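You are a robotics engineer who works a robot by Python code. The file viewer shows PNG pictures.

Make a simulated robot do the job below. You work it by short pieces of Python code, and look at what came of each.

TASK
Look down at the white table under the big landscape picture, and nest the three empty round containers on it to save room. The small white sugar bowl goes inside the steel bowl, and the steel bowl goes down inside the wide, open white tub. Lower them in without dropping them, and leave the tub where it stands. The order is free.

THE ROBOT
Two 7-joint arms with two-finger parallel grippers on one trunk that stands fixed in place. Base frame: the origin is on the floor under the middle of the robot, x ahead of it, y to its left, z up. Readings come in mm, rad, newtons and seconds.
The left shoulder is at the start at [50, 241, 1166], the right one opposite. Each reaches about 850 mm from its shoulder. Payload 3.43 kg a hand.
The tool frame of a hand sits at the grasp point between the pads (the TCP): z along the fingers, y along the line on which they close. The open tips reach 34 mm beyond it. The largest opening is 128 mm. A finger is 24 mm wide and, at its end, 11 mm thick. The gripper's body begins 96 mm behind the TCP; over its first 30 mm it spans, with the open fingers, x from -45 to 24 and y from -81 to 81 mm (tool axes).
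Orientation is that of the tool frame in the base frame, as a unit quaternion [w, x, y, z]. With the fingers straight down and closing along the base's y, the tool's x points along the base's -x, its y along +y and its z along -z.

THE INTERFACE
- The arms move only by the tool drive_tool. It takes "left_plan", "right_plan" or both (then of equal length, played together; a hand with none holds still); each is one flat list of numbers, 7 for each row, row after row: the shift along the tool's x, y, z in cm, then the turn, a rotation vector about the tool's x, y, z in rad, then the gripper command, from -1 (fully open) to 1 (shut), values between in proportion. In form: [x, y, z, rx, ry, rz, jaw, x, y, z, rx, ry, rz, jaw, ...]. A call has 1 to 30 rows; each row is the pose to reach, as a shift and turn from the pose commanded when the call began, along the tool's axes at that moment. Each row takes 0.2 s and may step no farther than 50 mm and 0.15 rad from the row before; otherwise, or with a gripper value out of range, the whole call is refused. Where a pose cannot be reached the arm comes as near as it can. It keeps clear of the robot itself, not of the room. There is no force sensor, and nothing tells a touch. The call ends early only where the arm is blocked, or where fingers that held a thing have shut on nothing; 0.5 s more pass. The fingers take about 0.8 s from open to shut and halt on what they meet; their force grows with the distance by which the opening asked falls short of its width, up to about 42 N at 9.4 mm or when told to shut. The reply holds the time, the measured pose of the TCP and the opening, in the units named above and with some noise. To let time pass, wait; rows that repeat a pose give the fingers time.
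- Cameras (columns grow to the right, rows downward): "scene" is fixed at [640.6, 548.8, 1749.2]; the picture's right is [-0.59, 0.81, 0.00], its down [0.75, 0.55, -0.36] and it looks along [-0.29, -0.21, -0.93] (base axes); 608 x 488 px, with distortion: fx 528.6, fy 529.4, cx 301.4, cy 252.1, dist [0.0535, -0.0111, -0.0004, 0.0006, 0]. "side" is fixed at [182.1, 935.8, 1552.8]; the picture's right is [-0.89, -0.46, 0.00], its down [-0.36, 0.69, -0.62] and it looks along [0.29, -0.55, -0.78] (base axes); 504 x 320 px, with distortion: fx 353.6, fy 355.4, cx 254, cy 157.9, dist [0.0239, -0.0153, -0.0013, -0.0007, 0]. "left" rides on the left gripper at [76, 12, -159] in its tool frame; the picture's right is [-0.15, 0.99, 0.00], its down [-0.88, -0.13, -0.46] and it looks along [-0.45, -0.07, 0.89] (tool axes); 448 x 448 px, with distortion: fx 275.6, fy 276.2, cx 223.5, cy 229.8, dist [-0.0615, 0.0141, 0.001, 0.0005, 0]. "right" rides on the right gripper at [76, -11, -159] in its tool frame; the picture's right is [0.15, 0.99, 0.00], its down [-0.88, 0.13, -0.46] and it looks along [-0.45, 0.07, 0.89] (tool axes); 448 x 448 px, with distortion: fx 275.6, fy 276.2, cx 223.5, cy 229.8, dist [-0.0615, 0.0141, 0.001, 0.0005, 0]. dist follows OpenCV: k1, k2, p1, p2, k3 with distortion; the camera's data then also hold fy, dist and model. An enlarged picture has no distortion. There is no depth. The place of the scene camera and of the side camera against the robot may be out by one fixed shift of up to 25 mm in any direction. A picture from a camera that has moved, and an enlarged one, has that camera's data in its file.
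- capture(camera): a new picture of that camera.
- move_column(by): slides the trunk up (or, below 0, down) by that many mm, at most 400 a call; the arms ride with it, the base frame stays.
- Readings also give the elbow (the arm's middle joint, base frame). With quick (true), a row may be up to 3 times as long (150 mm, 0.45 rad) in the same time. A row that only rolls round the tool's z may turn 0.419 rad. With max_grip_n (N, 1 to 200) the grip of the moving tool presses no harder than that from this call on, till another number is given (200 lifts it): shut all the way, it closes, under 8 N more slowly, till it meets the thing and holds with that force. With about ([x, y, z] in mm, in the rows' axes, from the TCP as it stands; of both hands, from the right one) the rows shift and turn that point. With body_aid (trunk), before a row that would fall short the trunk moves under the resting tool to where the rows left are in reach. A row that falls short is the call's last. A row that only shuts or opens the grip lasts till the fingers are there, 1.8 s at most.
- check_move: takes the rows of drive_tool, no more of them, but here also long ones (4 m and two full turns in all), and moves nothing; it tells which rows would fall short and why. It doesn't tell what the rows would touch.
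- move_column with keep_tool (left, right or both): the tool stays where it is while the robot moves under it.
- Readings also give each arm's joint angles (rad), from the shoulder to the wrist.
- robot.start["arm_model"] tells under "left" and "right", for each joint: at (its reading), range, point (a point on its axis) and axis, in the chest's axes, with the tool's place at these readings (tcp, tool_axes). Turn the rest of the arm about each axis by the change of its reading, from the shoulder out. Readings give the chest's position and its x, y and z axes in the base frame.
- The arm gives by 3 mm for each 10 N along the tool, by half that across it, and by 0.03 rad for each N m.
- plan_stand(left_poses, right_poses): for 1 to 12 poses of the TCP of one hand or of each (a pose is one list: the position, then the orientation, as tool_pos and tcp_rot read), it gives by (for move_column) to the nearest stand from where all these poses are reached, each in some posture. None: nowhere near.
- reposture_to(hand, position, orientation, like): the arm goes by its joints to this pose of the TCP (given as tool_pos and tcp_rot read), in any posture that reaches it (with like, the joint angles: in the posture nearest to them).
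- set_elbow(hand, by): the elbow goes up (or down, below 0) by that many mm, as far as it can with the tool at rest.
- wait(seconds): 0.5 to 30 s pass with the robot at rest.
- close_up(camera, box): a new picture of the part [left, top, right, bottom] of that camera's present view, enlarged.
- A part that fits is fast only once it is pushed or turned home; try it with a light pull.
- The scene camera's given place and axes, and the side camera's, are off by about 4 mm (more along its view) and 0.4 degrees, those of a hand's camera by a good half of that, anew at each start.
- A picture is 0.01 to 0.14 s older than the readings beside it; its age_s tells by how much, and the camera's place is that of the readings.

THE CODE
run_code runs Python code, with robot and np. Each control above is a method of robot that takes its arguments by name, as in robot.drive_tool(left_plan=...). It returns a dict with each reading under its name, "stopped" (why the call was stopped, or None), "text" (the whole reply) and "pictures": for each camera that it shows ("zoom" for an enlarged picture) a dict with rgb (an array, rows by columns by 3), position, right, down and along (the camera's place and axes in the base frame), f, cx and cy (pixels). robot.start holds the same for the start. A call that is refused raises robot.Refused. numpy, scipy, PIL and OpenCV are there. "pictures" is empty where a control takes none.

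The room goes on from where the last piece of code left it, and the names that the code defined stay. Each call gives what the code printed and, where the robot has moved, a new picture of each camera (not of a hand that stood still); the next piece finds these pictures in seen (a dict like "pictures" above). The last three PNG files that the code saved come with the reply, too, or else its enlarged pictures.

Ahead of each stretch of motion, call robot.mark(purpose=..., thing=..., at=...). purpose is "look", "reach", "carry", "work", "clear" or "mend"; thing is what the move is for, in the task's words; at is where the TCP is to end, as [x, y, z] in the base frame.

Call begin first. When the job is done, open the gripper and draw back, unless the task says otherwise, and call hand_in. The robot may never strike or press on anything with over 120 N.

Request:
begin()

```text
The code runs in /workdir/runs/start0.
t: 0.0
left_tool_pos: [307.2, 395.8, 1170.2]
left_tcp_rot: [0.0, 0.0, 1.0, 0.0]
left_gripper_width: 127.8
left_joint angles: [0.209, 2.138, 0.225, 1.911, 2.26, -1.759, 0.414]
left_elbow: [33.0, 501.6, 1338.9]
right_tool_pos: [368.9, 47.4, 1175.7]
right_tcp_rot: [0.0, -0.001, 1.0, 0.0]
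right_gripper_width: 128.2
right_joint angles: [2.049, 0.033, -1.339, 1.379, 2.014, -1.878, 1.473]
right_elbow: [321.9, -234.2, 1311.8]
trunk travel left (down, up): [-337.0, 64.0]
chest position: [-0.2, 0.2, 1166.2]
chest axes: [[1.0, 0.0, 0.0], [0.0, 1.0, 0.0], [0.0, 0.0, 1.0]]
at 0 s; pictures: scene, right, left, side
```

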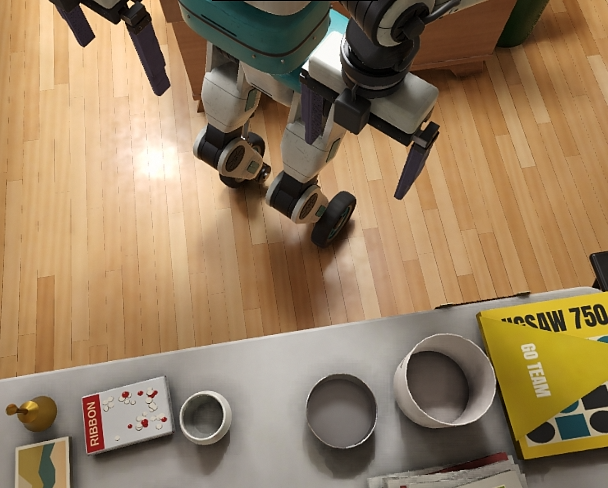

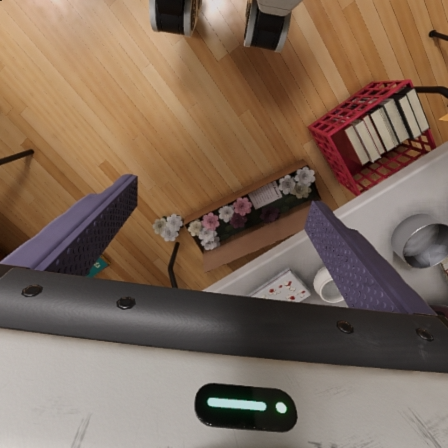

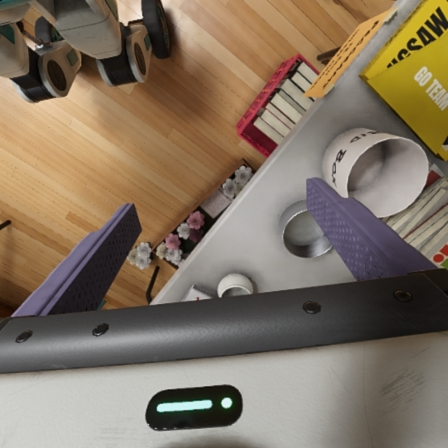

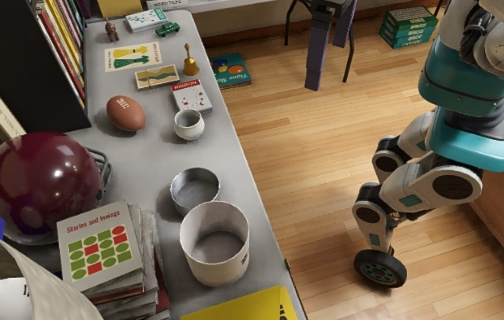

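```python
from PIL import Image
import cv2, json
print(robot.start.keys())
for k,v in robot.start['pictures'].items():
    print(k, {a:b for a,b in v.items() if a!='rgb'})
print(robot.start['arm_model'])
z1=robot.close_up(camera='scene', box=[290,320,510,488])
z2=robot.close_up(camera='scene', box=[160,370,260,470])
z3=robot.close_up(camera='side', box=[130,90,290,300])
for z in (z1,z2,z3):
    print({k:{a:(b if a!='rgb' else b.shape) for a,b in v.items()} for k,v in z['pictures'].items()})
```

```text
dict_keys(['stopped', 'text', 't', 'left_tool_pos', 'left_tcp_rot', 'left_gripper_width', 'left_joint angles', 'left_elbow', 'right_tool_pos', 'right_tcp_rot', 'right_gripper_width', 'right_joint angles', 'right_elbow', 'trunk travel left (down, up)', 'chest position', 'chest axes', 'pictures', 'arm_model'])
scene {'position': array([ 640.6,  548.8, 1749.2]), 'right': array([-0.5908,  0.8068,  0.    ]), 'down': array([ 0.7515,  0.5503, -0.364 ]), 'along': array([-0.2937, -0.215 , -0.9314]), 'f': 528.6, 'cx': 301.4, 'cy': 252.1, 'fy': 529.4, 'dist': array([ 0.0535, -0.0111, -0.0004,  0.0006,  0.    ]), 'model': 'radial', 'age_s': 0.062}
right {'position': array([ 292.6,   38.7, 1334.3]), 'right': array([-0.1465,  0.9892, -0.0013]), 'down': array([0.8807, 0.131 , 0.4552]), 'along': array([ 0.4505,  0.0656, -0.8904]), 'f': 275.6, 'cx': 223.5, 'cy': 229.8, 'fy': 276.2, 'dist': array([-0.0615,  0.0141,  0.001 ,  0.0005,  0.    ]), 'model': 'radial', 'age_s': 0.055}
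left {'position': array([ 231.2,  409.1, 1329.5]), 'right': array([ 1.465e-01,  9.892e-01, -2.000e-04]), 'down': array([ 0.8811, -0.1304,  0.4546]), 'along': array([ 0.4497, -0.0668, -0.8907]), 'f': 275.6, 'cx': 223.5, 'cy': 229.8, 'fy': 276.2, 'dist': array([-0.0615,  0.0141,  0.001 ,  0.0005,  0.    ]), 'model': 'radial', 'age_s': 0.05}
side {'position': array([ 182.1,  935.8, 1552.8]), 'right': array([-0.8867, -0.4624,  0.    ]), 'down': array([-0.3621,  0.6945, -0.6217]), 'along': array([ 0.2875, -0.5513, -0.7832]), 'f': 353.6, 'cx': 254.0, 'cy': 157.9, 'fy': 355.4, 'dist': array([ 0.0239, -0.0153, -0.0013, -0.0007,  0.    ]), 'model': 'radial', 'age_s': 0.05}
{'left': {'at': [0.20944, 2.13838, 0.22462, 1.91166, 2.26107, -1.75999, 0.41347], 'range': [[-1.15192, 2.96706], [-0.40143, 2.56563], [-2.56563, 2.56563], [0.03491, 2.51327], [-2.86234, 2.86234], [-2.00713, 2.00713], [-3.00197, 3.00197]], 'point': [[50.0, 176.7, 0.0], [50.0, 241.1, 0.0], [39.6, 319.6, 48.9], [33.6, 500.1, 170.8], [124.0, 477.3, 201.3], [307.4, 396.8, 239.8], [307.4, 396.8, 184.8]], 'axis': [[0.0, -1.0, 0.0], [0.9781, 0.0, 0.208], [0.1118, -0.8432, -0.5259], [0.3888, 0.5242, -0.7577], [-0.8993, 0.3948, -0.1884], [-0.4021, -0.9156, 0.0006], [0.0, 0.0007, 1.0]], 'slides': [False, False, False, False, False, False, False], 'tcp': [307.4, 396.6, 3.8], 'tool_axes': [[-1.0, 0.0003, 0.0], [0.0003, 1.0, -0.0007], [0.0, -0.0007, -1.0]]}, 'right': {'at': [2.04832, 0.03281, -1.33884, 1.37898, 2.01463, -1.87832, 1.47341], 'range': [[-1.15192, 2.96706], [-0.40143, 2.56563], [-2.56563, 2.56563], [0.03491, 2.51327], [-2.86234, 2.86234], [-2.00713, 2.00713], [-3.00197, 3.00197]], 'point': [[50.0, -176.8, 0.0], [50.0, -241.2, 0.0], [132.6, -244.2, 42.7], [323.6, -231.9, 146.8], [350.3, -145.1, 184.0], [369.4, 48.4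, 245.7], [369.4, 48.4, 190.7]], 'axis': [[0.0, -1.0, 0.0], [0.4595, 0.0, -0.8882], [0.8877, -0.0328, 0.4593], [-0.4539, -0.2298, 0.8609], [0.0934, 0.9486, 0.3024], [0.9952, -0.0979, -0.0002], [-0.0002, -0.0002, -1.0]], 'slides': [False, False, False, False, False, False, False], 'tcp': [369.3, 48.3, 9.7], 'tool_axes': [[-1.0, 0.0006, 0.0002], [0.0006, 1.0, -0.0002], [-0.0002, -0.0002, -1.0]]}}
{'zoom': {'position': array([ 640.6,  548.8, 1749.2]), 'right': array([-0.5908,  0.8068,  0.    ]), 'down': array([ 0.7515,  0.5503, -0.364 ]), 'along': array([-0.2937, -0.215 , -0.9314]), 'f': 1474.2, 'cx': 31.6, 'cy': -176.0, 'age_s': 0.062, 'rgb': (486, 608, 3)}}
{'zoom': {'position': array([ 640.6,  548.8, 1749.2]), 'right': array([-0.5908,  0.8068,  0.    ]), 'down': array([ 0.7515,  0.5503, -0.364 ]), 'along': array([-0.2937, -0.215 , -0.9314]), 'f': 2603.8, 'cx': 751.4, 'cy': -576.7, 'age_s': 0.062, 'rgb': (486, 608, 3)}}
{'zoom': {'position': array([ 182.1,  935.8, 1552.8]), 'right': array([-0.8867, -0.4624,  0.    ]), 'down': array([-0.3621,  0.6945, -0.6217]), 'along': array([ 0.2875, -0.5513, -0.7832]), 'f': 540.8, 'cx': 318.9, 'cy': 103.0, 'age_s': 0.05, 'rgb': (319, 504, 3)}}
at 0 s; pictures: 002_zoom.png, 003_zoom.png, 004_zoom.png
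```

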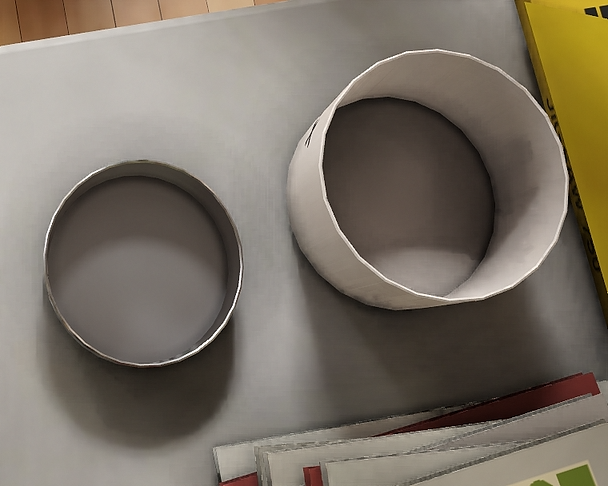

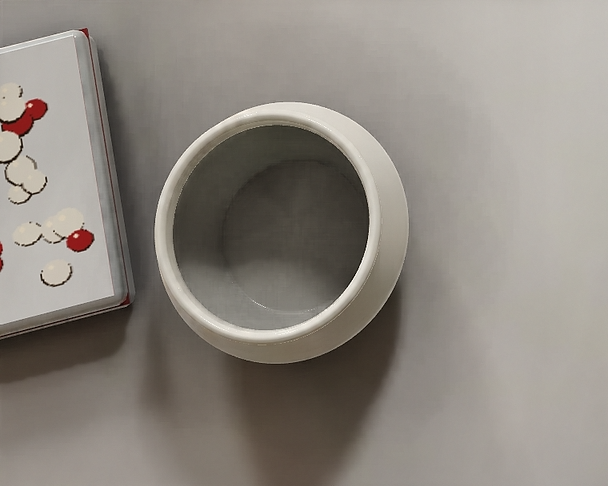

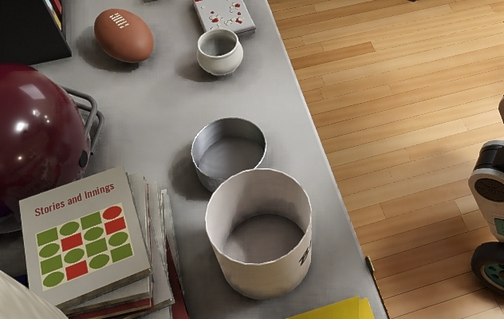

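```python
P={}
P['sc_big']=z1['pictures']['zoom'];P['sc_sug']=z2['pictures']['zoom']
def zoom(name,cam,box):
    P[name]=robot.close_up(camera=cam, box=box)['pictures']['zoom']
    Image.fromarray(P[name]['rgb']).save(name+'.png')
    return P[name]
zoom('si_sug','side',[150,100,230,150])
zoom('si_st','side',[150,160,240,220])
zoom('si_tub','side',[150,195,280,295])
for k in ('sc_big','sc_sug'): Image.fromarray(P[k]['rgb']).save('/tmp/'+k+'.png')
```

```text
at 0 s; pictures: si_tub.png, sc_big.png, sc_sug.png
```

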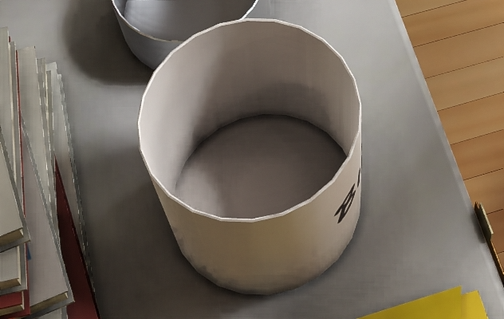

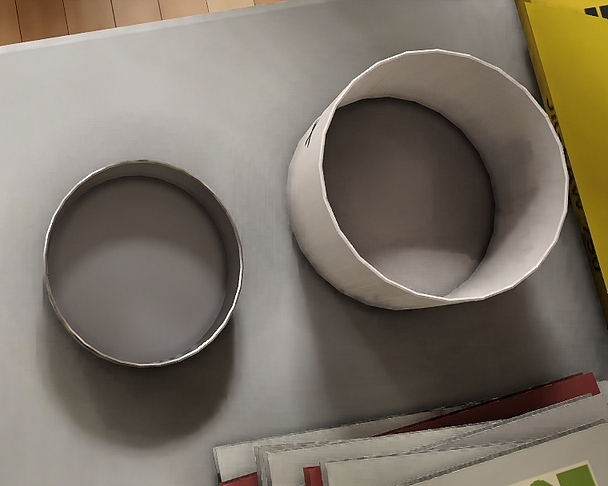

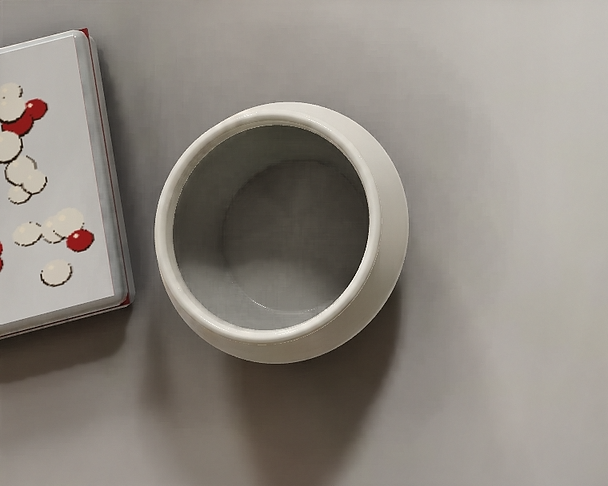

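```python
zoom('l_tub','left',[310,110,440,240])
zoom('l_st','left',[205,185,345,315])
zoom('r_st','right',[305,190,448,320])
```

```text
at 0 s; pictures: l_tub.png, l_st.png, r_st.png
```

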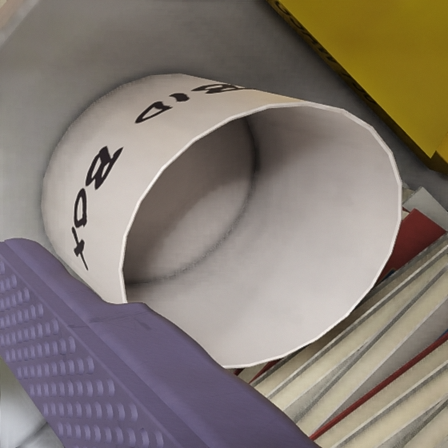

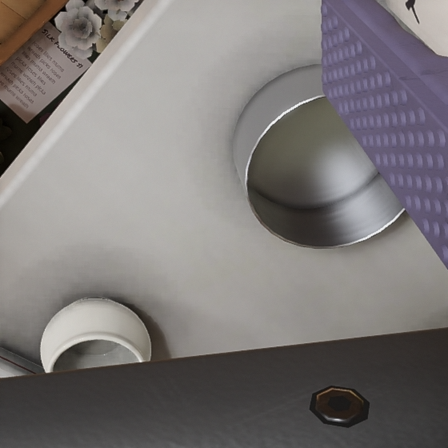

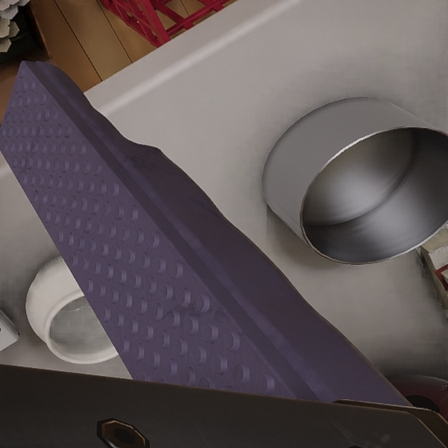

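View /workdir/runs/start0/si_sug.png

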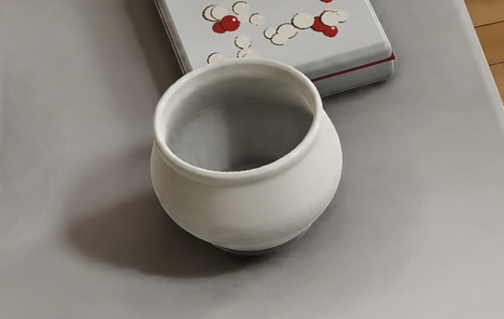

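View /workdir/runs/start0/si_st.png

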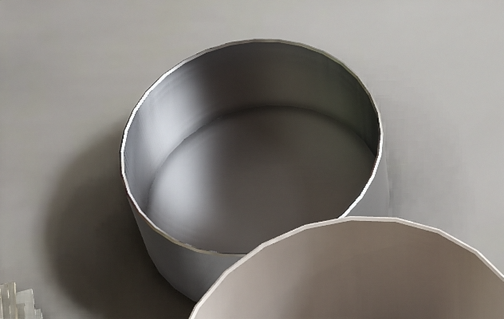

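```python
from scipy.optimize import least_squares
from scipy.spatial.transform import Rotation as Rot
def ray(p,uv):
    uv=np.atleast_2d(np.array(uv,float))
    if 'dist' in p and p['dist'] is not None:
        K=np.array([[p['f'],0,p['cx']],[0,p.get('fy',p['f']),p['cy']],[0,0,1]])
        n=cv2.undistortPoints(uv.reshape(-1,1,2),K,np.array(p['dist'])).reshape(-1,2)
    else:
        n=(uv-[p['cx'],p['cy']])/p['f']
    d=n[:,:1]*p['right']+n[:,1:]*p['down']+p['along']
    return d
def proj(p,X):
    X=np.atleast_2d(np.array(X,float))-p['position']
    c=np.stack([X@p['right'],X@p['down'],X@p['along']],1)
    if 'dist' in p and p['dist'] is not None:
        K=np.array([[p['f'],0,p['cx']],[0,p.get('fy',p['f']),p['cy']],[0,0,1]])
        return cv2.projectPoints(c,np.zeros(3),np.zeros(3),K,np.array(p['dist']))[0].reshape(-1,2)
    return c[:,:2]/c[:,2:]*p['f']+[p['cx'],p['cy']]
def onz(p,uv,z,off=np.zeros(3)):
    d=ray(p,uv);o=p['position']+off
    return o+d*((z-o[2])/d[:,2:])
obs={
'tub':{'sc_big':[(434,50),(470,57),(501,71),(551,122),(563,152),(567,187),(564,221),(548,251),(521,280),(487,295),(447,299),(408,292),(375,272),(346,242),(327,204),(321,163),(327,126),(342,96),(374,66),(405,53)],
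 'si_tub':[(250,19),(285,23),(322,38),(344,61),(357,90),(359,125),(350,158),(326,188),(297,207),(260,217),(222,219),(188,209),(160,187),(144,158),(139,126),(144,94),(160,65),(190,38),(220,24)],
 'l_tub':[(300,102),(340,109),(371,126),(392,153),(401,187),(400,224),(386,268),(352,313),(315,341),(275,359),(235,366),(123,270),(127,235),(142,197),(168,163),(202,134),(235,116),(267,106)]},
'steel':{'sc_big':[(140,160),(180,169),(212,192),(234,224),(242,262),(235,300),(213,335),(180,358),(140,366),(100,356),(68,331),(50,297),(45,258),(52,222),(73,190),(104,167)],
 'si_st':[(255,40),(305,45),(345,65),(372,97),(381,135),(372,176),(350,208),(235,253),(195,248),(160,231),(133,201),(122,163),(127,124),(150,88),(182,63),(217,47)],
 'l_st':[(321,95),(290,108),(264,132),(250,160),(247,188),(256,215),(276,235),(305,246),(337,246),(370,236),(400,214)],
 'r_st':[(420,127),(385,131),(352,144),(325,165),(306,193),(301,220),(308,244),(328,259),(357,264),(392,258),(425,244),(445,130)]},
'sugar':{'sc_sug':[(268,110),(315,120),(355,148),(377,190),(380,230),(368,275),(335,318),(300,337),(260,341),(215,330),(180,299),(160,262),(157,220),(169,176),(195,141),(230,118)],
 'si_sug':[(240,58),(280,63),(308,80),(321,108),(315,140),(292,166),(260,179),(225,181),(190,174),(164,155),(153,125),(160,97),(180,76),(208,63)],
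 'l_st':[(44,368),(52,348),(70,335),(95,330),(120,335),(138,349),(145,360)],
 'r_st':[(80,292),(58,301),(46,318),(46,340),(58,356),(80,363),(105,361)]}}
def camkey(k): return k.split('_')[0]
def fit(obs,useoff=True):
    names=list(obs)
    def res(x):
        r=[]
        offs={'sc':x[0:3]+x[3:6],'si':x[0:3]+x[6:9],'l':x[9:12],'r':x[12:15]}
        for i,n in enumerate(names):
            cx,cy,z,R=x[15+4*i:19+4*i]
            for k,uv in obs[n].items():
                X=onz(P[k],uv,z,offs[camkey(k)])
                r+=list((np.hypot(X[:,0]-cx,X[:,1]-cy)-R)/1.0)
        r+=list(x[0:3]/14)+list(x[3:9]/6)+list(x[9:15]/3)
        return np.array(r)
    x0=[0]*15
    for n in names:
        k=list(obs[n])[0]
        X=onz(P[k],obs[n][k],800); x0+=[*X.mean(0),60]
    s=least_squares(res,x0)
    return s,names
s,names=fit(obs)
print(s.x[:15].reshape(-1,3).round(1))
for i,n in enumerate(names): print(n,s.x[15+4*i:19+4*i].round(1))
print(np.std(s.fun))
```

```text
[[ -2.3  -8.3 -12. ]
 [  0.6   5.4   3.5]
 [ -1.   -6.9  -5.7]
 [ -0.4  -0.9   1.3]
 [  0.5   1.3  -0.8]]
tub [402.2 664.4 884.5  69.8]
steel [534.9 553.9 803.3  60.3]
sugar [680.1 370.9 809.6  39. ]
0.819875183507527
at 0 s; pictures: none, as the robot has not moved
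```

```python
obs2=dict(obs)
obs2['tub_base']={'si_tub':[(178,245),(200,275),(230,291),(265,294),(300,285),(330,266),(350,240)],'l_tub':[(43,195),(52,152),(80,114),(120,86),(160,75)],'sc_big':[(289,185),(293,230),(312,270),(345,298),(385,309)]}
obs2['tub_floor']={'sc_big':[(370,97),(410,100),(450,122),(480,158),(495,200),(491,240),(475,272)],'si_tub':[(175,193),(190,155),(220,127),(265,114),(310,122),(345,152)],'l_tub':[(250,125),(257,160),(248,200),(220,243),(180,272),(135,285)]}
obs2['st_floor']={'sc_big':[(135,176),(175,184),(208,211),(226,255),(224,300),(90,188),(62,215)],'si_st':[(150,190),(170,150),(215,118),(270,105),(325,113),(365,138)],'l_st':[(255,190),(285,207),(320,208),(355,194),(380,174)]}
obs2['st_base']={'r_st':[(262,185),(272,148),(300,118),(335,100),(370,97)],'l_st':[(233,150),(243,110),(270,82),(310,65)],'si_st':[(150,260),(170,285),(192,300)]}
obs2['sug_in']={'sc_sug':[(272,125),(315,134),(352,164),(369,215),(360,265),(325,311),(270,330),(220,318),(185,283),(173,235),(185,182),(222,142)],'si_sug':[(240,66),(275,70),(303,86),(313,112),(303,143),(270,165),(230,171),(192,164),(168,145),(163,118),(178,88),(205,72)]}
obs2['sug_belly']={'sc_sug':[(320,108),(365,133),(398,175),(409,225),(400,275),(368,325),(325,355),(275,364),(230,355)]}
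obs2['sug_foot']={'si_sug':[(215,246),(240,254),(265,252),(290,243),(308,230)]}
o={k:v for k,v in obs2.items() if k not in('sug_belly','sug_foot')}
s,names=fit(o)
print(s.x[:15].reshape(-1,3).round(1))
G={n:s.x[15+4*i:19+4*i] for i,n in enumerate(names)}
for n in G: print(n,G[n].round(1))
print(np.std(s.fun))
x=s.x
offs={'sc':x[0:3]+x[3:6],'si':x[0:3]+x[6:9],'l':x[9:12],'r':x[12:15]}
def circ(X):
    A=np.c_[2*X[:,:2],np.ones(len(X))];b=(X[:,:2]**2).sum(1);q=np.linalg.lstsq(A,b,rcond=None)[0];return q[0],q[1],np.sqrt(q[2]+q[0]**2+q[1]**2)
for z in (745,755,765,775,785,795):
    print(z,np.round(circ(onz(P['sc_sug'],obs2['sug_belly']['sc_sug'],z,offs['sc'])),1),np.round(circ(onz(P['si_sug'],obs2['sug_foot']['si_sug'],z,offs['si'])),1))
for c in ('scene','side'):
    Image.fromarray(robot.start['pictures'][c]['rgb']).resize((1216,976) if c=='scene' else (1260,800),Image.LANCZOS).save(c+'_big.png')
```

```text
[[ -2.8 -10.  -12.6]
 [ -0.3   5.8   3.1]
 [ -0.2  -7.6  -5.5]
 [ -0.7  -1.7   1.7]
 [  0.9   2.2  -1.1]]
tub [401.6 662.8 886.2  69.6]
steel [533.9 552.6 805.3  60.1]
sugar [678.6 370.3 811.7  38.9]
tub_base [402.3 663.4 748.8  67.2]
tub_floor [401.3 662.6 754.9  67. ]
st_floor [533.4 553.2 755.   58.2]
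st_base [535.  553.1 748.   58.9]
sug_in [678.5 371.3 813.3  33.8]
0.8170853559305387
745 [681.2 365.   45.3] [683.8 364.   30.6]
755 [680.8 366.8  44.9] [677.4 371.   30.2]
765 [680.3 368.6  44.4] [671.1 378.   29.8]
775 [679.9 370.5  43.9] [664.7 385.   29.5]
785 [679.5 372.3  43.5] [658.3 392.   29.1]
795 [679.  374.1  43. ] [651.9 399.1  28.7]
at 0 s; pictures: scene_big.png, side_big.png
```

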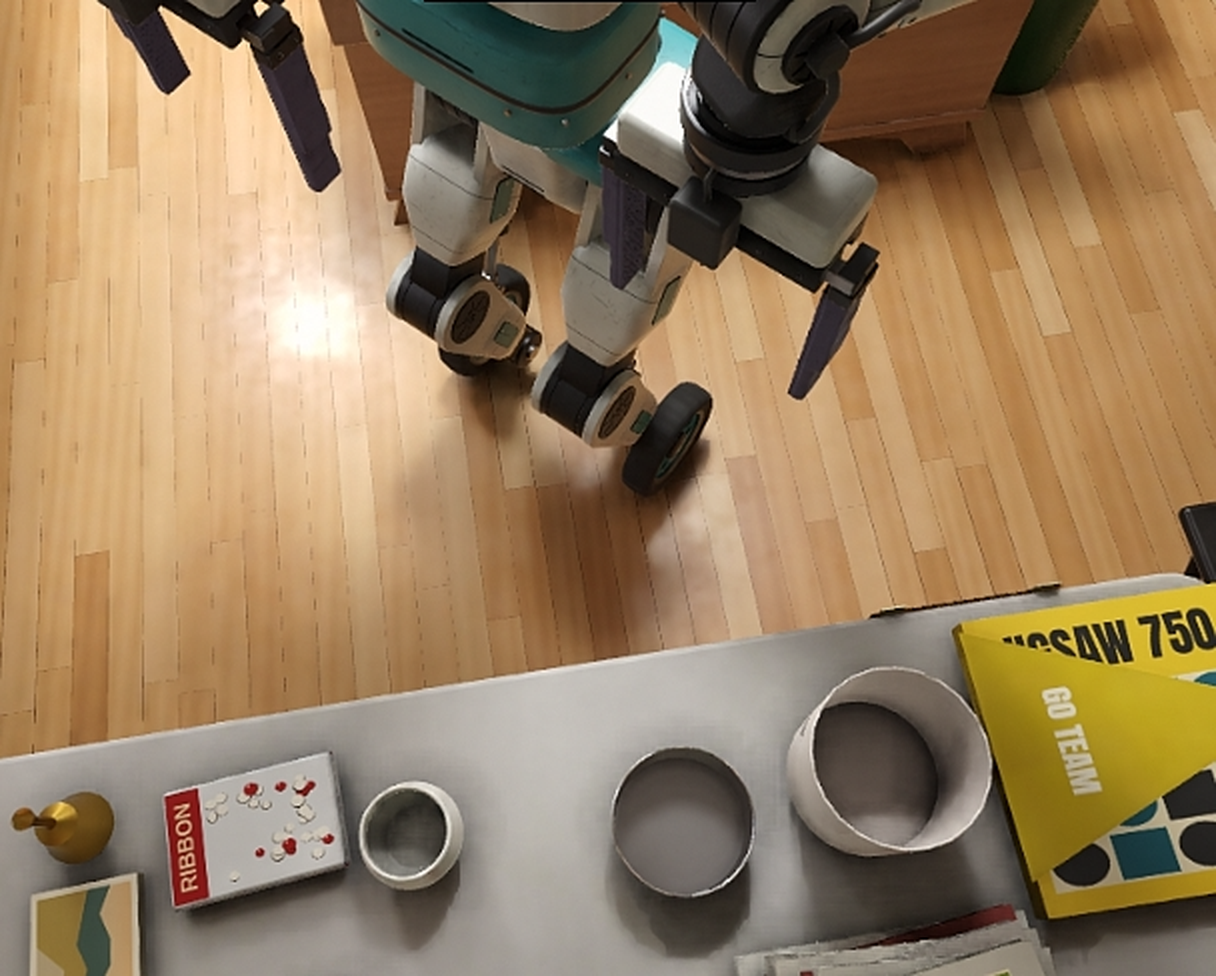

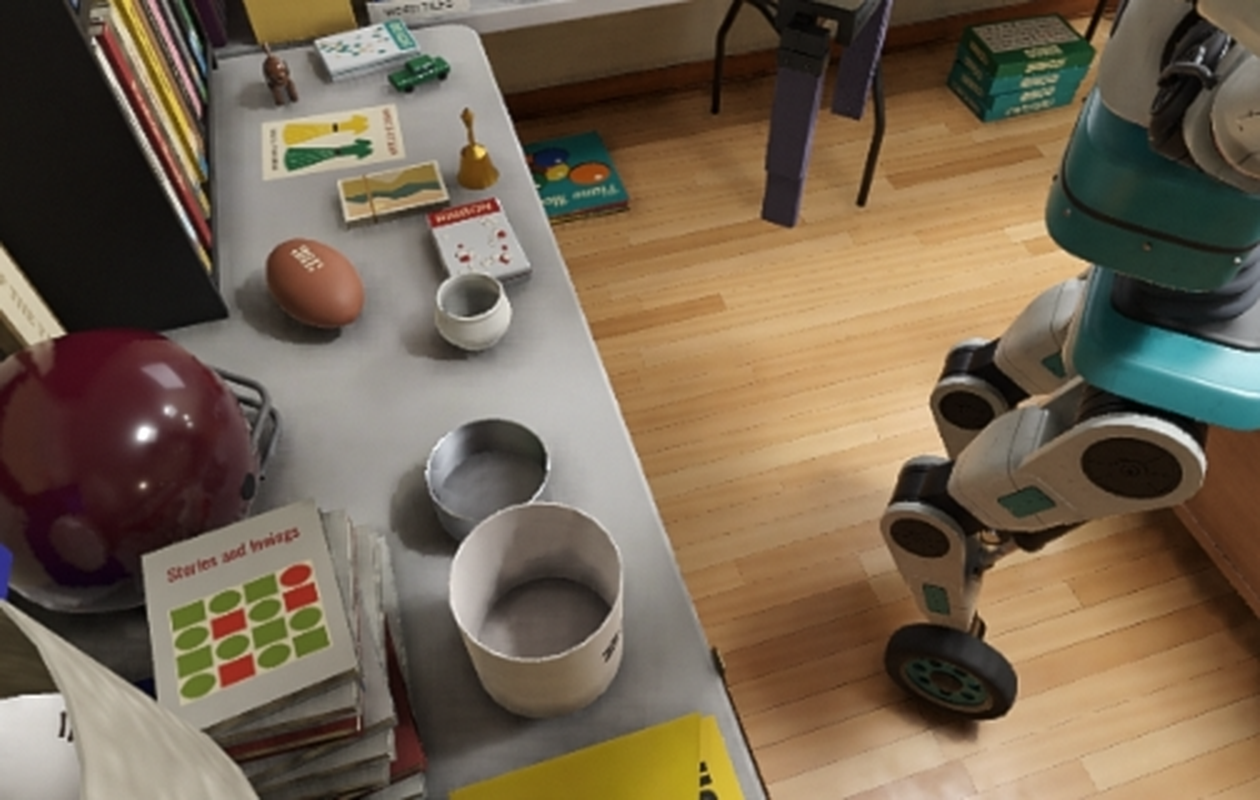

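```python
zoom('sc_fl','scene',[370,110,460,210])
zoom('sc_fr','scene',[100,0,200,105])
zoom('si_f','side',[280,0,380,100])
```

```text
at 0 s; pictures: sc_fl.png, sc_fr.png, si_f.png
```

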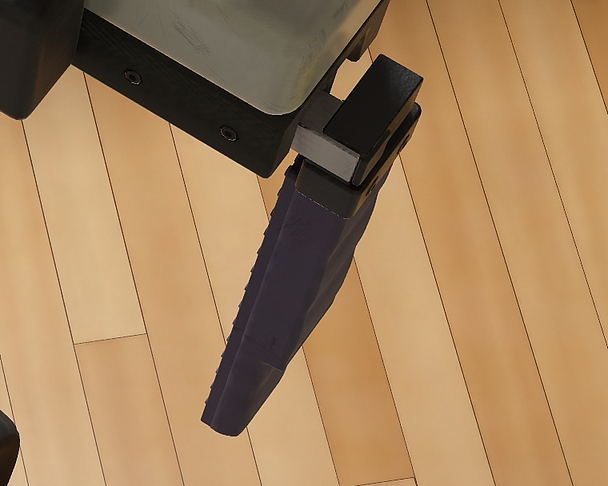

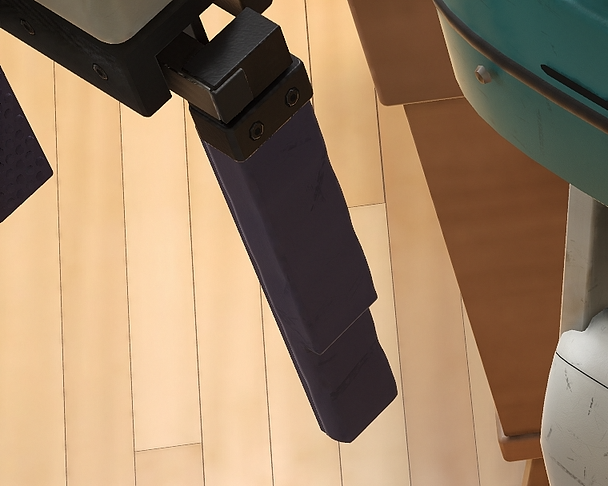

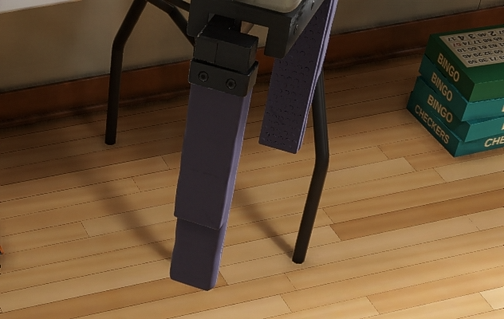

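```python
zoom('l_f1','left',[0,180,160,340])
zoom('l_f2','left',[290,150,448,308])
zoom('sc_fl2','scene',[280,20,460,210])
```

```text
at 0 s; pictures: l_f1.png, l_f2.png, sc_fl2.png
```

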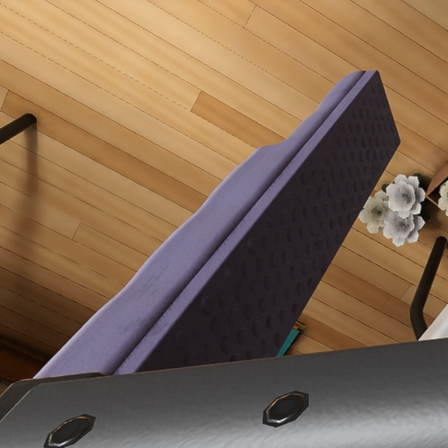

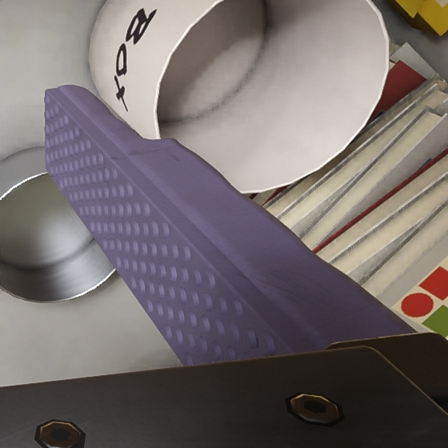

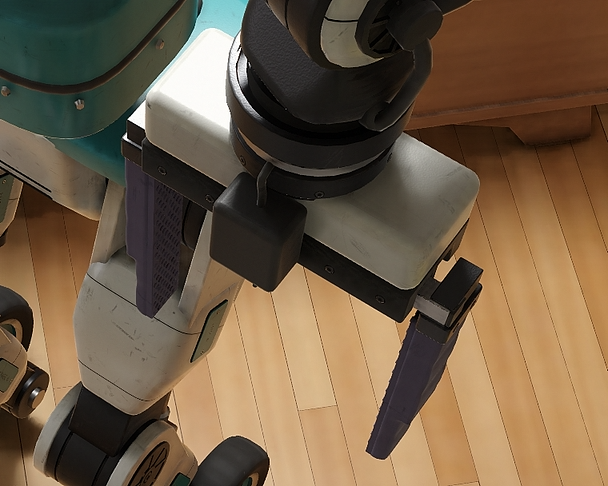

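```python
def q2R(q): return Rot.from_quat([q[1],q[2],q[3],q[0]]).as_matrix()
def R2q(R):
    q=Rot.from_matrix(R).as_quat(); return [q[3],q[0],q[1],q[2]]
st=robot.start
pL=np.array(st['left_tool_pos']);RL=q2R(st['left_tcp_rot'])
def onplane_tool(p,uv,x,pos=pL,R=RL,off=np.zeros(3)):
    d=ray(p,uv)@R;o=(p['position']+off-pos)@R
    return o+d*((x-o[0])/d[:,:1])
print(onplane_tool(P['l_f1'],[(378,71),(250,214),(130,372),(358,71),(335,86),(315,112),(284,142),(259,148),(232,172),(195,215),(160,250),(125,290),(85,325),(35,376)],12).round(1))
print(onplane_tool(P['l_f1'],[(400,142),(280,355)],-12).round(1))
print(onplane_tool(P['l_f2'],[(46,90),(280,352),(70,85),(88,90),(140,136),(174,140),(200,158),(240,193),(280,220),(315,253),(360,283),(415,330)],12).round(1))
print(onplane_tool(P['sc_fl'],[(201,420),(236,435),(282,370),(345,220),(297,190),(288,168),(358,155),(350,180)],-12,off=offs['sc']).round(1))
```

```text
[[ 12.  -63.2  29.8]
 [ 12.  -66.5 -42.8]
 [ 12.  -64.8 -83.7]
 [ 12.  -69.8  32.2]
 [ 12.  -73.   22.4]
 [ 12.  -72.1   5.3]
 [ 12.  -73.3 -10.8]
 [ 12.  -78.6 -12.3]
 [ 12.  -79.8 -23.1]
 [ 12.  -78.8 -40.3]
 [ 12.  -79.2 -51.8]
 [ 12.  -78.6 -63.2]
 [ 12.  -79.9 -71.5]
 [ 12.  -80.1 -82.2]]
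[[-12.  -64.8  33.2]
 [-12.  -63.9 -55.4]]
[[ 12.   63.3  29.2]
 [ 12.   62.1 -83.8]
 [ 12.   69.9  30.5]
 [ 12.   72.7  24.6]
 [ 12.   72.8  -9.5]
 [ 12.   78.1 -14. ]
 [ 12.   78.7 -24.4]
 [ 12.   78.3 -40.8]
 [ 12.   79.3 -51.7]
 [ 12.   78.5 -62.6]
 [ 12.   79.5 -71.4]
 [ 12.   79.1 -82.6]]
[[ -12.    60.2   28.9]
 [ -12.    70.3   25.8]
 [ -12.    75.1  -14.4]
 [ -12.    75.8  -83.1]
 [ -12.    63.4  -83.5]
 [ -12.    59.9  -89. ]
 [ -12.    73.2 -106.1]
 [ -12.    73.6  -96.9]]
at 0 s; pictures: none, as the robot has not moved
```

```python
S=robot.start['pictures']
def tri(items):
    A=np.zeros((3,3));b=np.zeros(3);L=[]
    for p,uv,off in items:
        d=ray(p,uv)[0];d/=np.linalg.norm(d);o=p['position']+off
        M=np.eye(3)-np.outer(d,d);A+=M;b+=M@o;L.append((M,o))
    X=np.linalg.solve(A,b);return X.round(1),[round(np.linalg.norm(M@(X-o)),1) for M,o in L]
print('stack top corner',tri([(S['scene'],(515,473),offs['sc']),(S['side'],(144,268),offs['si'])]))
print('jigsaw corner',tri([(S['scene'],(479,312),offs['sc']),(S['side'],(286,287),offs['si'])]))
for z in (850,900,950): print(z,onz(S['side'],[(125,200),(144,268),(76,292),(56,221)],z,offs['si']).round(0).tolist())
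R0=np.diag([-1.,1,-1])
def ori(yaw,lean=0):
    # lean>0: fingers point away from the robot
    return Rot.from_euler('z',yaw,degrees=True).as_matrix()@Rot.from_euler('y',-lean,degrees=True).as_matrix()@R0
print(ori(12,14)[:,2])
def pose(p,R): return list(map(float,p))+list(map(float,R2q(R)))
r=robot.plan_stand(left_poses=[pose((534,553,808),ori(40)),pose((534,553,970),ori(40)),pose((402,663,970),ori(40)),pose((402,663,810),ori(40))]);print(r['text'])
for lean in (0,8,12,15,18,22):
    r=robot.plan_stand(left_poses=[pose((679,371,815),ori(12,lean)),pose((679,371,880),ori(12,lean))]);print(lean,r['text'])
```

```text
stack top corner (array([468. , 796.5, 912.5]), [np.float64(2.3), np.float64(2.3)])
jigsaw corner (array([235.5, 660.5, 775.6]), [np.float64(1.2), np.float64(1.2)])
850 [[632.0, 678.0, 850.0], [495.0, 782.0, 850.0], [580.0, 878.0, 850.0], [728.0, 787.0, 850.0]]
900 [[599.0, 695.0, 900.0], [472.0, 792.0, 900.0], [550.0, 881.0, 900.0], [688.0, 796.0, 900.0]]
950 [[566.0, 713.0, 950.0], [449.0, 802.0, 950.0], [521.0, 884.0, 950.0], [648.0, 806.0, 950.0]]
[ 0.23663532  0.05029839 -0.97029573]
by: None
0 by: None
8 by: None
12 by: None
15 by: None
18 by: -100.0
22 by: -100.0
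at 0 s; pictures: scene, side
```

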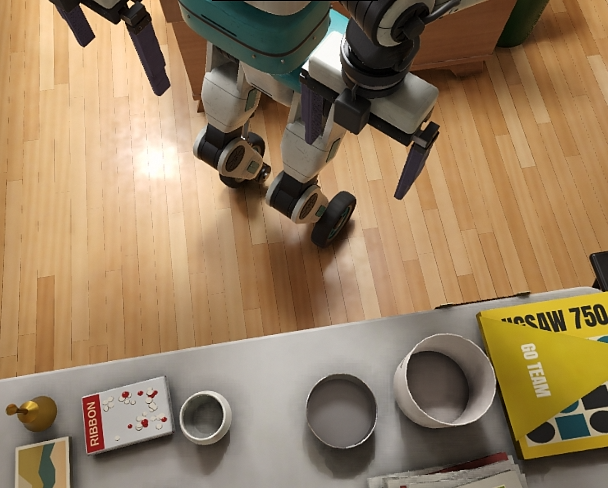

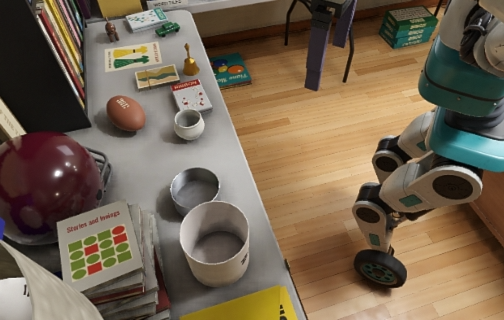

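```python
for name,p in (('st',(534,553,808)),('st_up',(534,553,965)),('tub_up',(402,663,965)),('tub',(402,663,810))):
    for yaw in (35,):
        print(name,[(lean,robot.plan_stand(left_poses=[pose(p,ori(yaw,lean))])['text']) for lean in (0,3,6,10,18)])
cmd={'p':pL.copy(),'R':R0.copy(),'w':128.}
def jaw(w): return float(np.clip(1-2*w/128,-1,1))
def row(p,R,w):
    return list(cmd['R'].T@(np.array(p,float)-cmd['p'])/10)+list(Rot.from_matrix(cmd['R'].T@R).as_rotvec())+[jaw(w)]
def chk(wps):
    return robot.check_move(left_plan=[float(v) for wp in wps for v in row(*wp)])['text']
for lean in (0,5):
    R=ori(35,lean)
    print(chk([((534,553,880),R,80),((534,553,808),R,80),((530,556,965),R,80),((402,663,965),R,80),((402,663,810),R,80)]))
```

```text
st [(0, 'by: -100.0'), (3, 'by: -100.0'), (6, 'by: -100.0'), (10, 'by: -100.0'), (18, 'by: -100.0')]
st_up [(0, 'by: 0.0'), (3, 'by: 0.0'), (6, 'by: 0.0'), (10, 'by: 0.0'), (18, 'by: 0.0')]
tub_up [(0, 'by: 0.0'), (3, 'by: 0.0'), (6, 'by: 0.0'), (10, 'by: 0.0'), (18, 'by: 0.0')]
tub [(0, 'by: -100.0'), (3, 'by: -100.0'), (6, 'by: -100.0'), (10, 'by: -100.0'), (18, 'by: -100.0')]
left hand would fall short: row 1, 2, 3 (row 1: joint 1, 5 at its end (1 is at the shoulder); short by 9.0 mm and 0.017 rad; another posture of the arm reaches the last pose; with body_aid the robot looks for a place from which the rows are in reach)
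left hand would fall short: row 2, 3 (row 2: joint 1, 5 at its end (1 is at the shoulder); short by 49.0 mm and 0.0 rad; another posture of the arm reaches the last pose; with body_aid the robot looks for a place from which the rows are in reach)
at 0 s; pictures: scene, side
```

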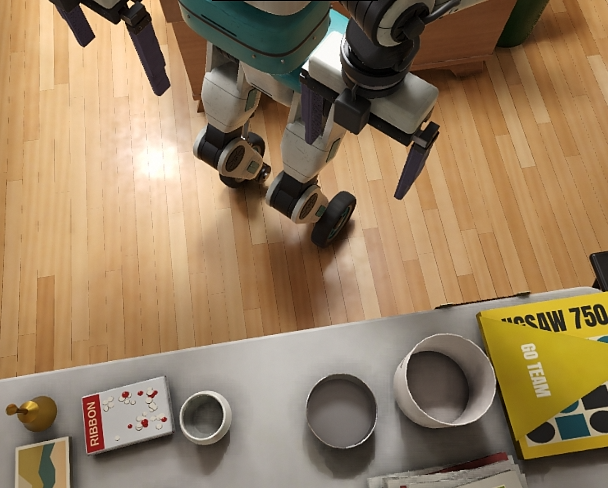

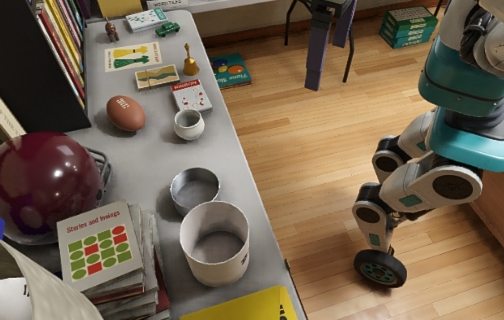

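```python
AM=robot.start['arm_model']['left']
at=np.array(AM['at']);rng=np.array(AM['range']);pts=np.array(AM['point']);axs=np.array(AM['axis']);axs/=np.linalg.norm(axs,axis=1)[:,None]
def rotm(a,t):
    K=np.array([[0,-a[2],a[1]],[a[2],0,-a[0]],[-a[1],a[0],0]]);return np.eye(3)+np.sin(t)*K+(1-np.cos(t))*K@K
def fk(q,cz=1166.2):
    R=np.eye(3);t=np.zeros(3);J=[]
    for i in range(7):
        J.append(R@pts[i]+t+[0,0,cz])
        Ri=rotm(axs[i],q[i]-at[i]);t=t+R@(pts[i]-Ri@pts[i]);R=R@Ri
    return R@np.array(AM['tcp'])+t+[0,0,cz],R@np.array(AM['tool_axes']).T,np.array(J)
def ik(p,R,cz,q0,w=0.01):
    def res(q):
        a,b,_=fk(q,cz);return np.r_[(a-p),200*Rot.from_matrix(b.T@R).as_rotvec(),w*(q-q0)]
    s=least_squares(res,np.clip(q0,rng[:,0]+.061,rng[:,1]-.061),bounds=(rng[:,0]+.06,rng[:,1]-.06))
    return s.x,np.linalg.norm(s.fun[:6])
rs=np.random.RandomState(0)
for cz in (1166,1066):
  sols=[]
  for i in range(24):
    q,e=ik(np.array([534,553,808.]),ori(35),cz,rs.uniform(rng[:,0],rng[:,1]))
    if e<1: sols.append(q)
  for q in sorted(sols,key=lambda q:-fk(q,cz)[2][3][2]): print(cz,q.round(2),fk(q,cz)[2][3].round(0))
```

```text
1166 [ 1.63  0.79 -2.47  0.68 -0.81  1.11 -2.85] [ 277.  453. 1164.]
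1166 [1.62 0.35 2.41 0.68 0.81 1.11 2.93] [ 337.  360. 1164.]
1166 [ 1.47  0.87 -1.95  0.68 -1.24  1.24 -2.77] [ 261.  467. 1137.]
1166 [1.36 0.23 1.65 0.68 1.68 1.39 2.83] [ 340.  330. 1101.]
1166 [ 1.29  0.23  1.49  0.68 -1.29 -1.45 -0.3 ] [ 337.  330. 1086.]
1166 [ 1.13  0.86 -1.05  0.68 -1.89  1.46 -2.77] [ 249.  465. 1083.]
1166 [ 0.98  0.76 -0.53  0.68  0.85 -1.59  0.3 ] [ 253.  447. 1052.]
1166 [ 0.97  0.74 -0.45  0.68 -2.36  1.61 -2.86] [ 254.  443. 1048.]
1166 [1.11 0.29 0.99 0.68 2.39 1.61 2.94] [ 317.  345. 1046.]
1166 [1.11 0.29 0.99 0.68 2.39 1.61 2.94] [ 317.  345. 1046.]
1166 [ 1.11  0.29  0.98  0.68 -0.74 -1.62 -0.2 ] [ 316.  345. 1045.]
1166 [ 0.96  0.72 -0.39  0.68  0.73 -1.62  0.27] [ 255.  440. 1045.]
1166 [ 0.93  0.64 -0.14  0.68 -2.66  1.67 -2.94] [ 262.  425. 1033.]
1166 [ 0.93  0.62 -0.08  0.68  0.42 -1.68  0.18] [ 264.  420. 1031.]
1166 [ 0.93  0.6  -0.02  0.68  0.37 -1.68  0.16] [ 267.  417. 1029.]
1066 [1.88 0.33 2.43 0.81 0.63 1.19 2.94] [ 329.  355. 1140.]
1066 [1.77 0.24 2.12 0.81 1.   1.3  2.83] [ 343.  331. 1114.]
1066 [1.76 0.24 2.11 0.81 1.02 1.3  2.83] [ 344.  331. 1113.]
1066 [ 1.87  0.88 -2.38  0.81 -1.02  1.31 -2.75] [ 253.  472. 1112.]
1066 [ 1.83  0.91 -2.27  0.81  2.03 -1.34  0.41] [ 250.  476. 1105.]
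1066 [ 1.68  0.2   1.92  0.81 -1.91 -1.38 -0.35] [ 349.  321. 1093.]
1066 [ 1.63  0.97 -1.79  0.81 -1.43  1.47 -2.69] [ 243.  485. 1073.]
1066 [1.54 0.17 1.61 0.81 1.56 1.53 2.77] [ 352.  314. 1057.]
1066 [ 1.47  0.97 -1.46  0.81  1.51 -1.56  0.45] [ 241.  486. 1049.]
1066 [1.5  0.17 1.51 0.81 1.68 1.58 2.77] [ 351.  314. 1044.]
1066 [ 1.28  0.93 -1.01  0.81  1.22 -1.68  0.42] [ 244.  479. 1018.]
1066 [ 1.08  0.77 -0.38  0.81  0.72 -1.85  0.31] [259. 453. 976.]
1066 [ 1.21  0.29  0.83  0.81 -0.71 -1.85 -0.23] [328. 345. 975.]
1066 [ 1.07  0.74 -0.29  0.81 -2.51  1.87 -2.86] [262. 447. 971.]
1066 [ 1.05  0.66 -0.08  0.81 -2.73  1.91 -2.94] [272. 430. 960.]
1066 [ 1.05  0.66 -0.08  0.81  0.41 -1.91  0.2 ] [273. 430. 960.]
1066 [ 1.04  0.63 -0.    0.81  0.33 -1.93  0.17] [277. 424. 957.]
at 0 s; pictures: none, as the robot has not moved
```

```python
qn=np.array([1.6,0.95,-1.75,0.8,1.7,-1.45,0.4])
for cz in (1166,1106,1066):
    print('cz',cz)
    for name,p,R in (('pre',(534,553,900),ori(35)),('st',(534,553,808),ori(35)),('st_up',(534,553,965),ori(35)),('tub_up',(402,663,965),ori(43)),('tub',(402,663,810),ori(43)),
       ('sug12',(679,371,815),ori(12,12)),('sug15',(679,371,815),ori(12,15)),('sug18',(679,371,815),ori(12,18)),('sug_up',(670,371,900),ori(12,15)),('tub_up',(402,663,975),ori(43,15)),('tub',(402,663,820),ori(43,15))):
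        q,e=ik(np.array(p,float),R,cz,qn,w=0.3);print(' ',name,q.round(2),round(e,1),fk(q,cz)[2][3].round(0))
for p,R in (((534,553,808),ori(35)),((679,371,815),ori(12,12)),((679,371,815),ori(12,15))):
    print(chk([(p,R,80)]))
```

```text
cz 1166
  pre [ 1.59  0.96 -1.76  0.81  1.7  -1.46  0.45] 0.0 [ 243.  485. 1167.]
  st [ 1.39  0.89 -1.75  0.68  1.75 -1.29  0.39] 0.0 [ 257.  469. 1125.]
  st_up [ 1.73  0.96 -1.75  0.81  1.67 -1.59  0.45] 0.0 [ 241.  484. 1192.]
  tub_up [ 1.76  1.38 -1.7   1.03  1.57 -1.64  0.4 ] 0.0 [ 128.  542. 1179.]
  tub [ 1.41  1.3  -1.82  0.94  1.78 -1.22  0.35] 0.0 [ 149.  535. 1145.]
  sug12 [ 1.4   0.4  -1.74  0.41  1.67 -1.13  0.23] 0.0 [ 338.  344. 1113.]
  sug15 [ 1.41  0.49 -1.75  0.61  1.61 -1.06  0.35] 0.0 [ 328.  370. 1118.]
  sug18 [ 1.42  0.56 -1.77  0.74  1.55 -1.    0.45] 0.0 [ 320.  388. 1121.]
  sug_up [ 1.58  0.61 -1.75  0.84  1.58 -1.21  0.45] 0.0 [ 315.  403. 1164.]
  tub_up [ 1.73  1.58 -1.61  1.41  1.41 -1.47  0.58] 0.0 [  67.  551. 1168.]
  tub [ 1.47  1.51 -1.86  1.34  1.49 -0.98  0.64] 0.0 [  86.  550. 1157.]
cz 1106
  pre [ 1.72  0.97 -1.75  0.81  1.67 -1.58  0.45] 0.0 [ 241.  485. 1130.]
  st [ 1.53  0.95 -1.76  0.78  1.71 -1.39  0.43] 0.0 [ 246.  482. 1094.]
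  st_up [ 1.84  0.92 -1.75  0.74  1.65 -1.71  0.42] 0.0 [ 247.  476. 1157.]
  tub_up [ 1.9   1.34 -1.67  0.98  1.51 -1.8   0.38] 0.0 [ 137.  538. 1134.]
  tub [ 1.56  1.36 -1.78  1.01  1.69 -1.38  0.39] 0.0 [ 133.  540. 1101.]
  sug12 [ 1.52  0.48 -1.74  0.58  1.64 -1.22  0.31] 0.0 [ 333.  367. 1087.]
  sug15 [ 1.52  0.55 -1.75  0.72  1.6  -1.16  0.4 ] 0.0 [ 324.  387. 1090.]
  sug18 [ 1.53  0.61 -1.76  0.84  1.54 -1.11  0.48] 0.0 [ 315.  402. 1091.]
  sug_up [ 1.68  0.62 -1.74  0.85  1.59 -1.31  0.44] 0.0 [ 313.  404. 1131.]
  tub_up [ 1.84  1.54 -1.54  1.37  1.37 -1.65  0.54] 0.0 [  79.  550. 1115.]
  tub [ 1.58  1.57 -1.77  1.4   1.45 -1.17  0.62] 0.0 [  70.  551. 1102.]
cz 1066
  pre [ 1.79  0.94 -1.75  0.77  1.66 -1.66  0.43] 0.0 [ 244.  481. 1106.]
  st [ 1.61  0.97 -1.76  0.81  1.69 -1.48  0.45] 0.0 [ 242.  485. 1070.]
  st_up [ 1.91  0.87 -1.76  0.64  1.64 -1.79  0.37] 0.0 [ 254.  465. 1134.]
  tub_up [ 2.    1.29 -1.67  0.91  1.47 -1.89  0.35] 0.0 [ 147.  533. 1108.]
  tub [ 1.65  1.38 -1.75  1.04  1.64 -1.49  0.4 ] 0.0 [ 128.  542. 1069.]
  sug12 [ 1.59  0.5  -1.74  0.61  1.64 -1.29  0.33] 0.0 [ 331.  373. 1067.]
  sug15 [ 1.59  0.57 -1.74  0.76  1.6  -1.23  0.41] 0.0 [ 322.  392. 1069.]
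  sug18 [ 1.6   0.63 -1.75  0.87  1.55 -1.18  0.48] 0.0 [ 313.  407. 1070.]
  sug_up [ 1.74  0.6  -1.73  0.82  1.61 -1.39  0.42] 0.0 [ 313.  401. 1109.]
  tub_up [ 1.93  1.49 -1.5   1.31  1.35 -1.76  0.51] 0.0 [  91.  549. 1083.]
  tub [ 1.64  1.59 -1.7   1.42  1.43 -1.3   0.61] 0.0 [  65.  551. 1065.]
left hand would fall short: row 1 (row 1: joint 1, 5 at its end (1 is at the shoulder); short by 46.0 mm and 0.07 rad; another posture of the arm reaches the last pose; with body_aid the robot looks for a place from which the rows are in reach)
left hand would fall short: row 1 (row 1: joint 1, 2 at its end (1 is at the shoulder); short by 105.0 mm and 0.052 rad; another posture of the arm reaches the last pose; with body_aid the robot looks for a place from which the rows are in reach)
left hand would fall short: row 1 (row 1: joint 1, 2 at its end (1 is at the shoulder); short by 95.0 mm and 0.07 rad; another posture of the arm reaches the last pose; with body_aid the robot looks for a place from which the rows are in reach)
at 0 s; pictures: scene, side
```

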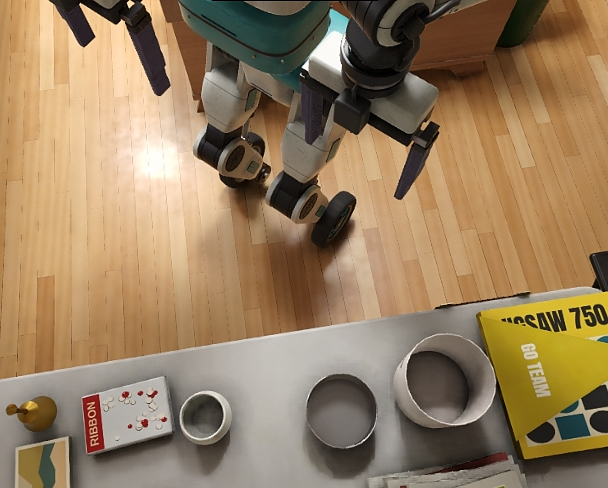

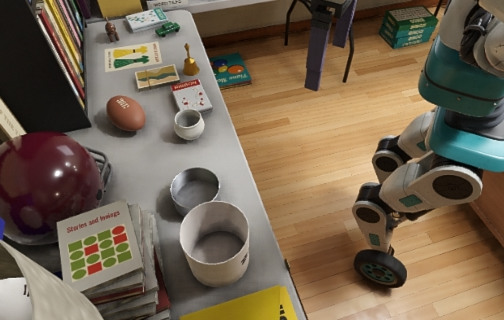

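```python
q0=np.array(st['left_joint angles'])
for like in ([1.6,0.95,-1.75,0.8,1.7,-1.45,0.4],[1.4,0.95,-1.2,0.8,1.3,-1.55,0.4]):
    q1,e=ik(np.array([530,550,930.]),ori(35),1166,np.array(like),w=0.3);print(q1.round(2),e)
    for t in np.linspace(0,1,11):
        a,b,J=fk(q0+(q1-q0)*t);print(round(t,1),a.round(0),b[:,2].round(2),J[3].round(0))
for z in (850,900,950,1000): print(z,onz(S['side'],[(50,180),(105,185),(60,132)],z,offs['si']).round(0).tolist())
```

```text
[ 1.66  0.99 -1.76  0.86  1.68 -1.52  0.48] 0.00015587600921743072
0.0 [ 308.  397. 1170.] [ 0. -0. -1.] [  34.  500. 1337.]
0.1 [ 322.  442. 1156.] [ 0.07 -0.12 -0.99] [  22.  520. 1301.]
0.2 [ 336.  480. 1129.] [ 0.13 -0.22 -0.97] [  20.  535. 1263.]
0.3 [ 353.  509. 1091.] [ 0.16 -0.31 -0.94] [  28.  545. 1227.]
0.4 [ 372.  525. 1048.] [ 0.17 -0.36 -0.92] [  46.  550. 1194.]
0.5 [ 396.  530. 1004.] [ 0.16 -0.4  -0.9 ] [  71.  551. 1169.]
0.6 [421. 528. 964.] [ 0.12 -0.4  -0.91] [ 103.  547. 1151.]
0.7 [448. 524. 933.] [ 0.08 -0.37 -0.93] [ 137.  538. 1143.]
0.8 [475. 523. 915.] [ 0.04 -0.29 -0.96] [ 173.  526. 1146.]
0.9 [502. 531. 912.] [ 0.01 -0.17 -0.99] [ 207.  509. 1158.]
1.0 [530. 550. 930.] [-0. -0. -1.] [ 236.  490. 1179.]
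[ 1.39  0.98 -1.2   0.86  1.35 -1.67  0.47] 0.00012860900376768057
0.0 [ 308.  397. 1170.] [ 0. -0. -1.] [  34.  500. 1337.]
0.1 [ 326.  444. 1163.] [ 0.09 -0.08 -0.99] [  25.  519. 1302.]
0.2 [ 341.  487. 1143.] [ 0.15 -0.15 -0.98] [  25.  534. 1266.]
0.3 [ 357.  522. 1113.] [ 0.19 -0.2  -0.96] [  33.  545. 1230.]
0.4 [ 375.  547. 1076.] [ 0.21 -0.24 -0.95] [  49.  550. 1198.]
0.5 [ 397.  562. 1036.] [ 0.2  -0.26 -0.94] [  72.  551. 1170.]
0.6 [421. 566. 997.] [ 0.17 -0.27 -0.95] [ 101.  547. 1148.]
0.7 [447. 563. 964.] [ 0.13 -0.25 -0.96] [ 134.  539. 1133.]
0.8 [474. 558. 940.] [ 0.08 -0.2  -0.98] [ 169.  526. 1127.]
0.9 [502. 552. 928.] [ 0.03 -0.12 -0.99] [ 204.  509. 1130.]
1.0 [530. 550. 930.] [-0. -0. -1.] [ 237.  488. 1140.]
850 [[823.0, 715.0, 850.0], [700.0, 667.0, 850.0], [918.0, 594.0, 850.0]]
900 [[776.0, 730.0, 900.0], [662.0, 686.0, 900.0], [864.0, 618.0, 900.0]]
950 [[729.0, 745.0, 950.0], [624.0, 704.0, 950.0], [810.0, 641.0, 950.0]]
1000 [[682.0, 760.0, 1000.0], [586.0, 722.0, 1000.0], [756.0, 665.0, 1000.0]]
at 0 s; pictures: none, as the robot has not moved
```

```python
tgt=[532.,551.,945.]
robot.mark(purpose='reach',thing='steel bowl',at=[534,553,808])
r=robot.reposture_to(hand='left',position=tgt,orientation=[float(v) for v in R2q(ori(35))],like=[1.58,0.98,-1.55,0.85,1.55,-1.58,0.47])
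print(r['text'])
cmd={'p':np.array(tgt),'R':ori(35),'w':128.}
```

```text
t: 3.4
left_tool_pos: [531.9, 551.0, 943.6]
left_tcp_rot: [0.001, -0.3, 0.954, 0.0]
left_gripper_width: 127.8
left_joint angles: [1.555, 0.983, -1.471, 0.843, 1.506, -1.628, 0.466]
left_elbow: [241.2, 490.3, 1166.0]
right_tool_pos: [368.9, 47.5, 1175.7]
right_tcp_rot: [0.0, -0.001, 1.0, 0.0]
right_gripper_width: 128.2
right_joint angles: [2.049, 0.033, -1.339, 1.379, 2.014, -1.878, 1.473]
right_elbow: [321.9, -234.2, 1311.8]
trunk travel left (down, up): [-337.0, 64.0]
chest position: [-0.3, 0.2, 1166.2]
chest axes: [[1.0, -0.0001, 0.0001], [0.0001, 1.0, 0.0], [-0.0001, 0.0, 1.0]]
at 3 s; pictures: scene, left, side
```

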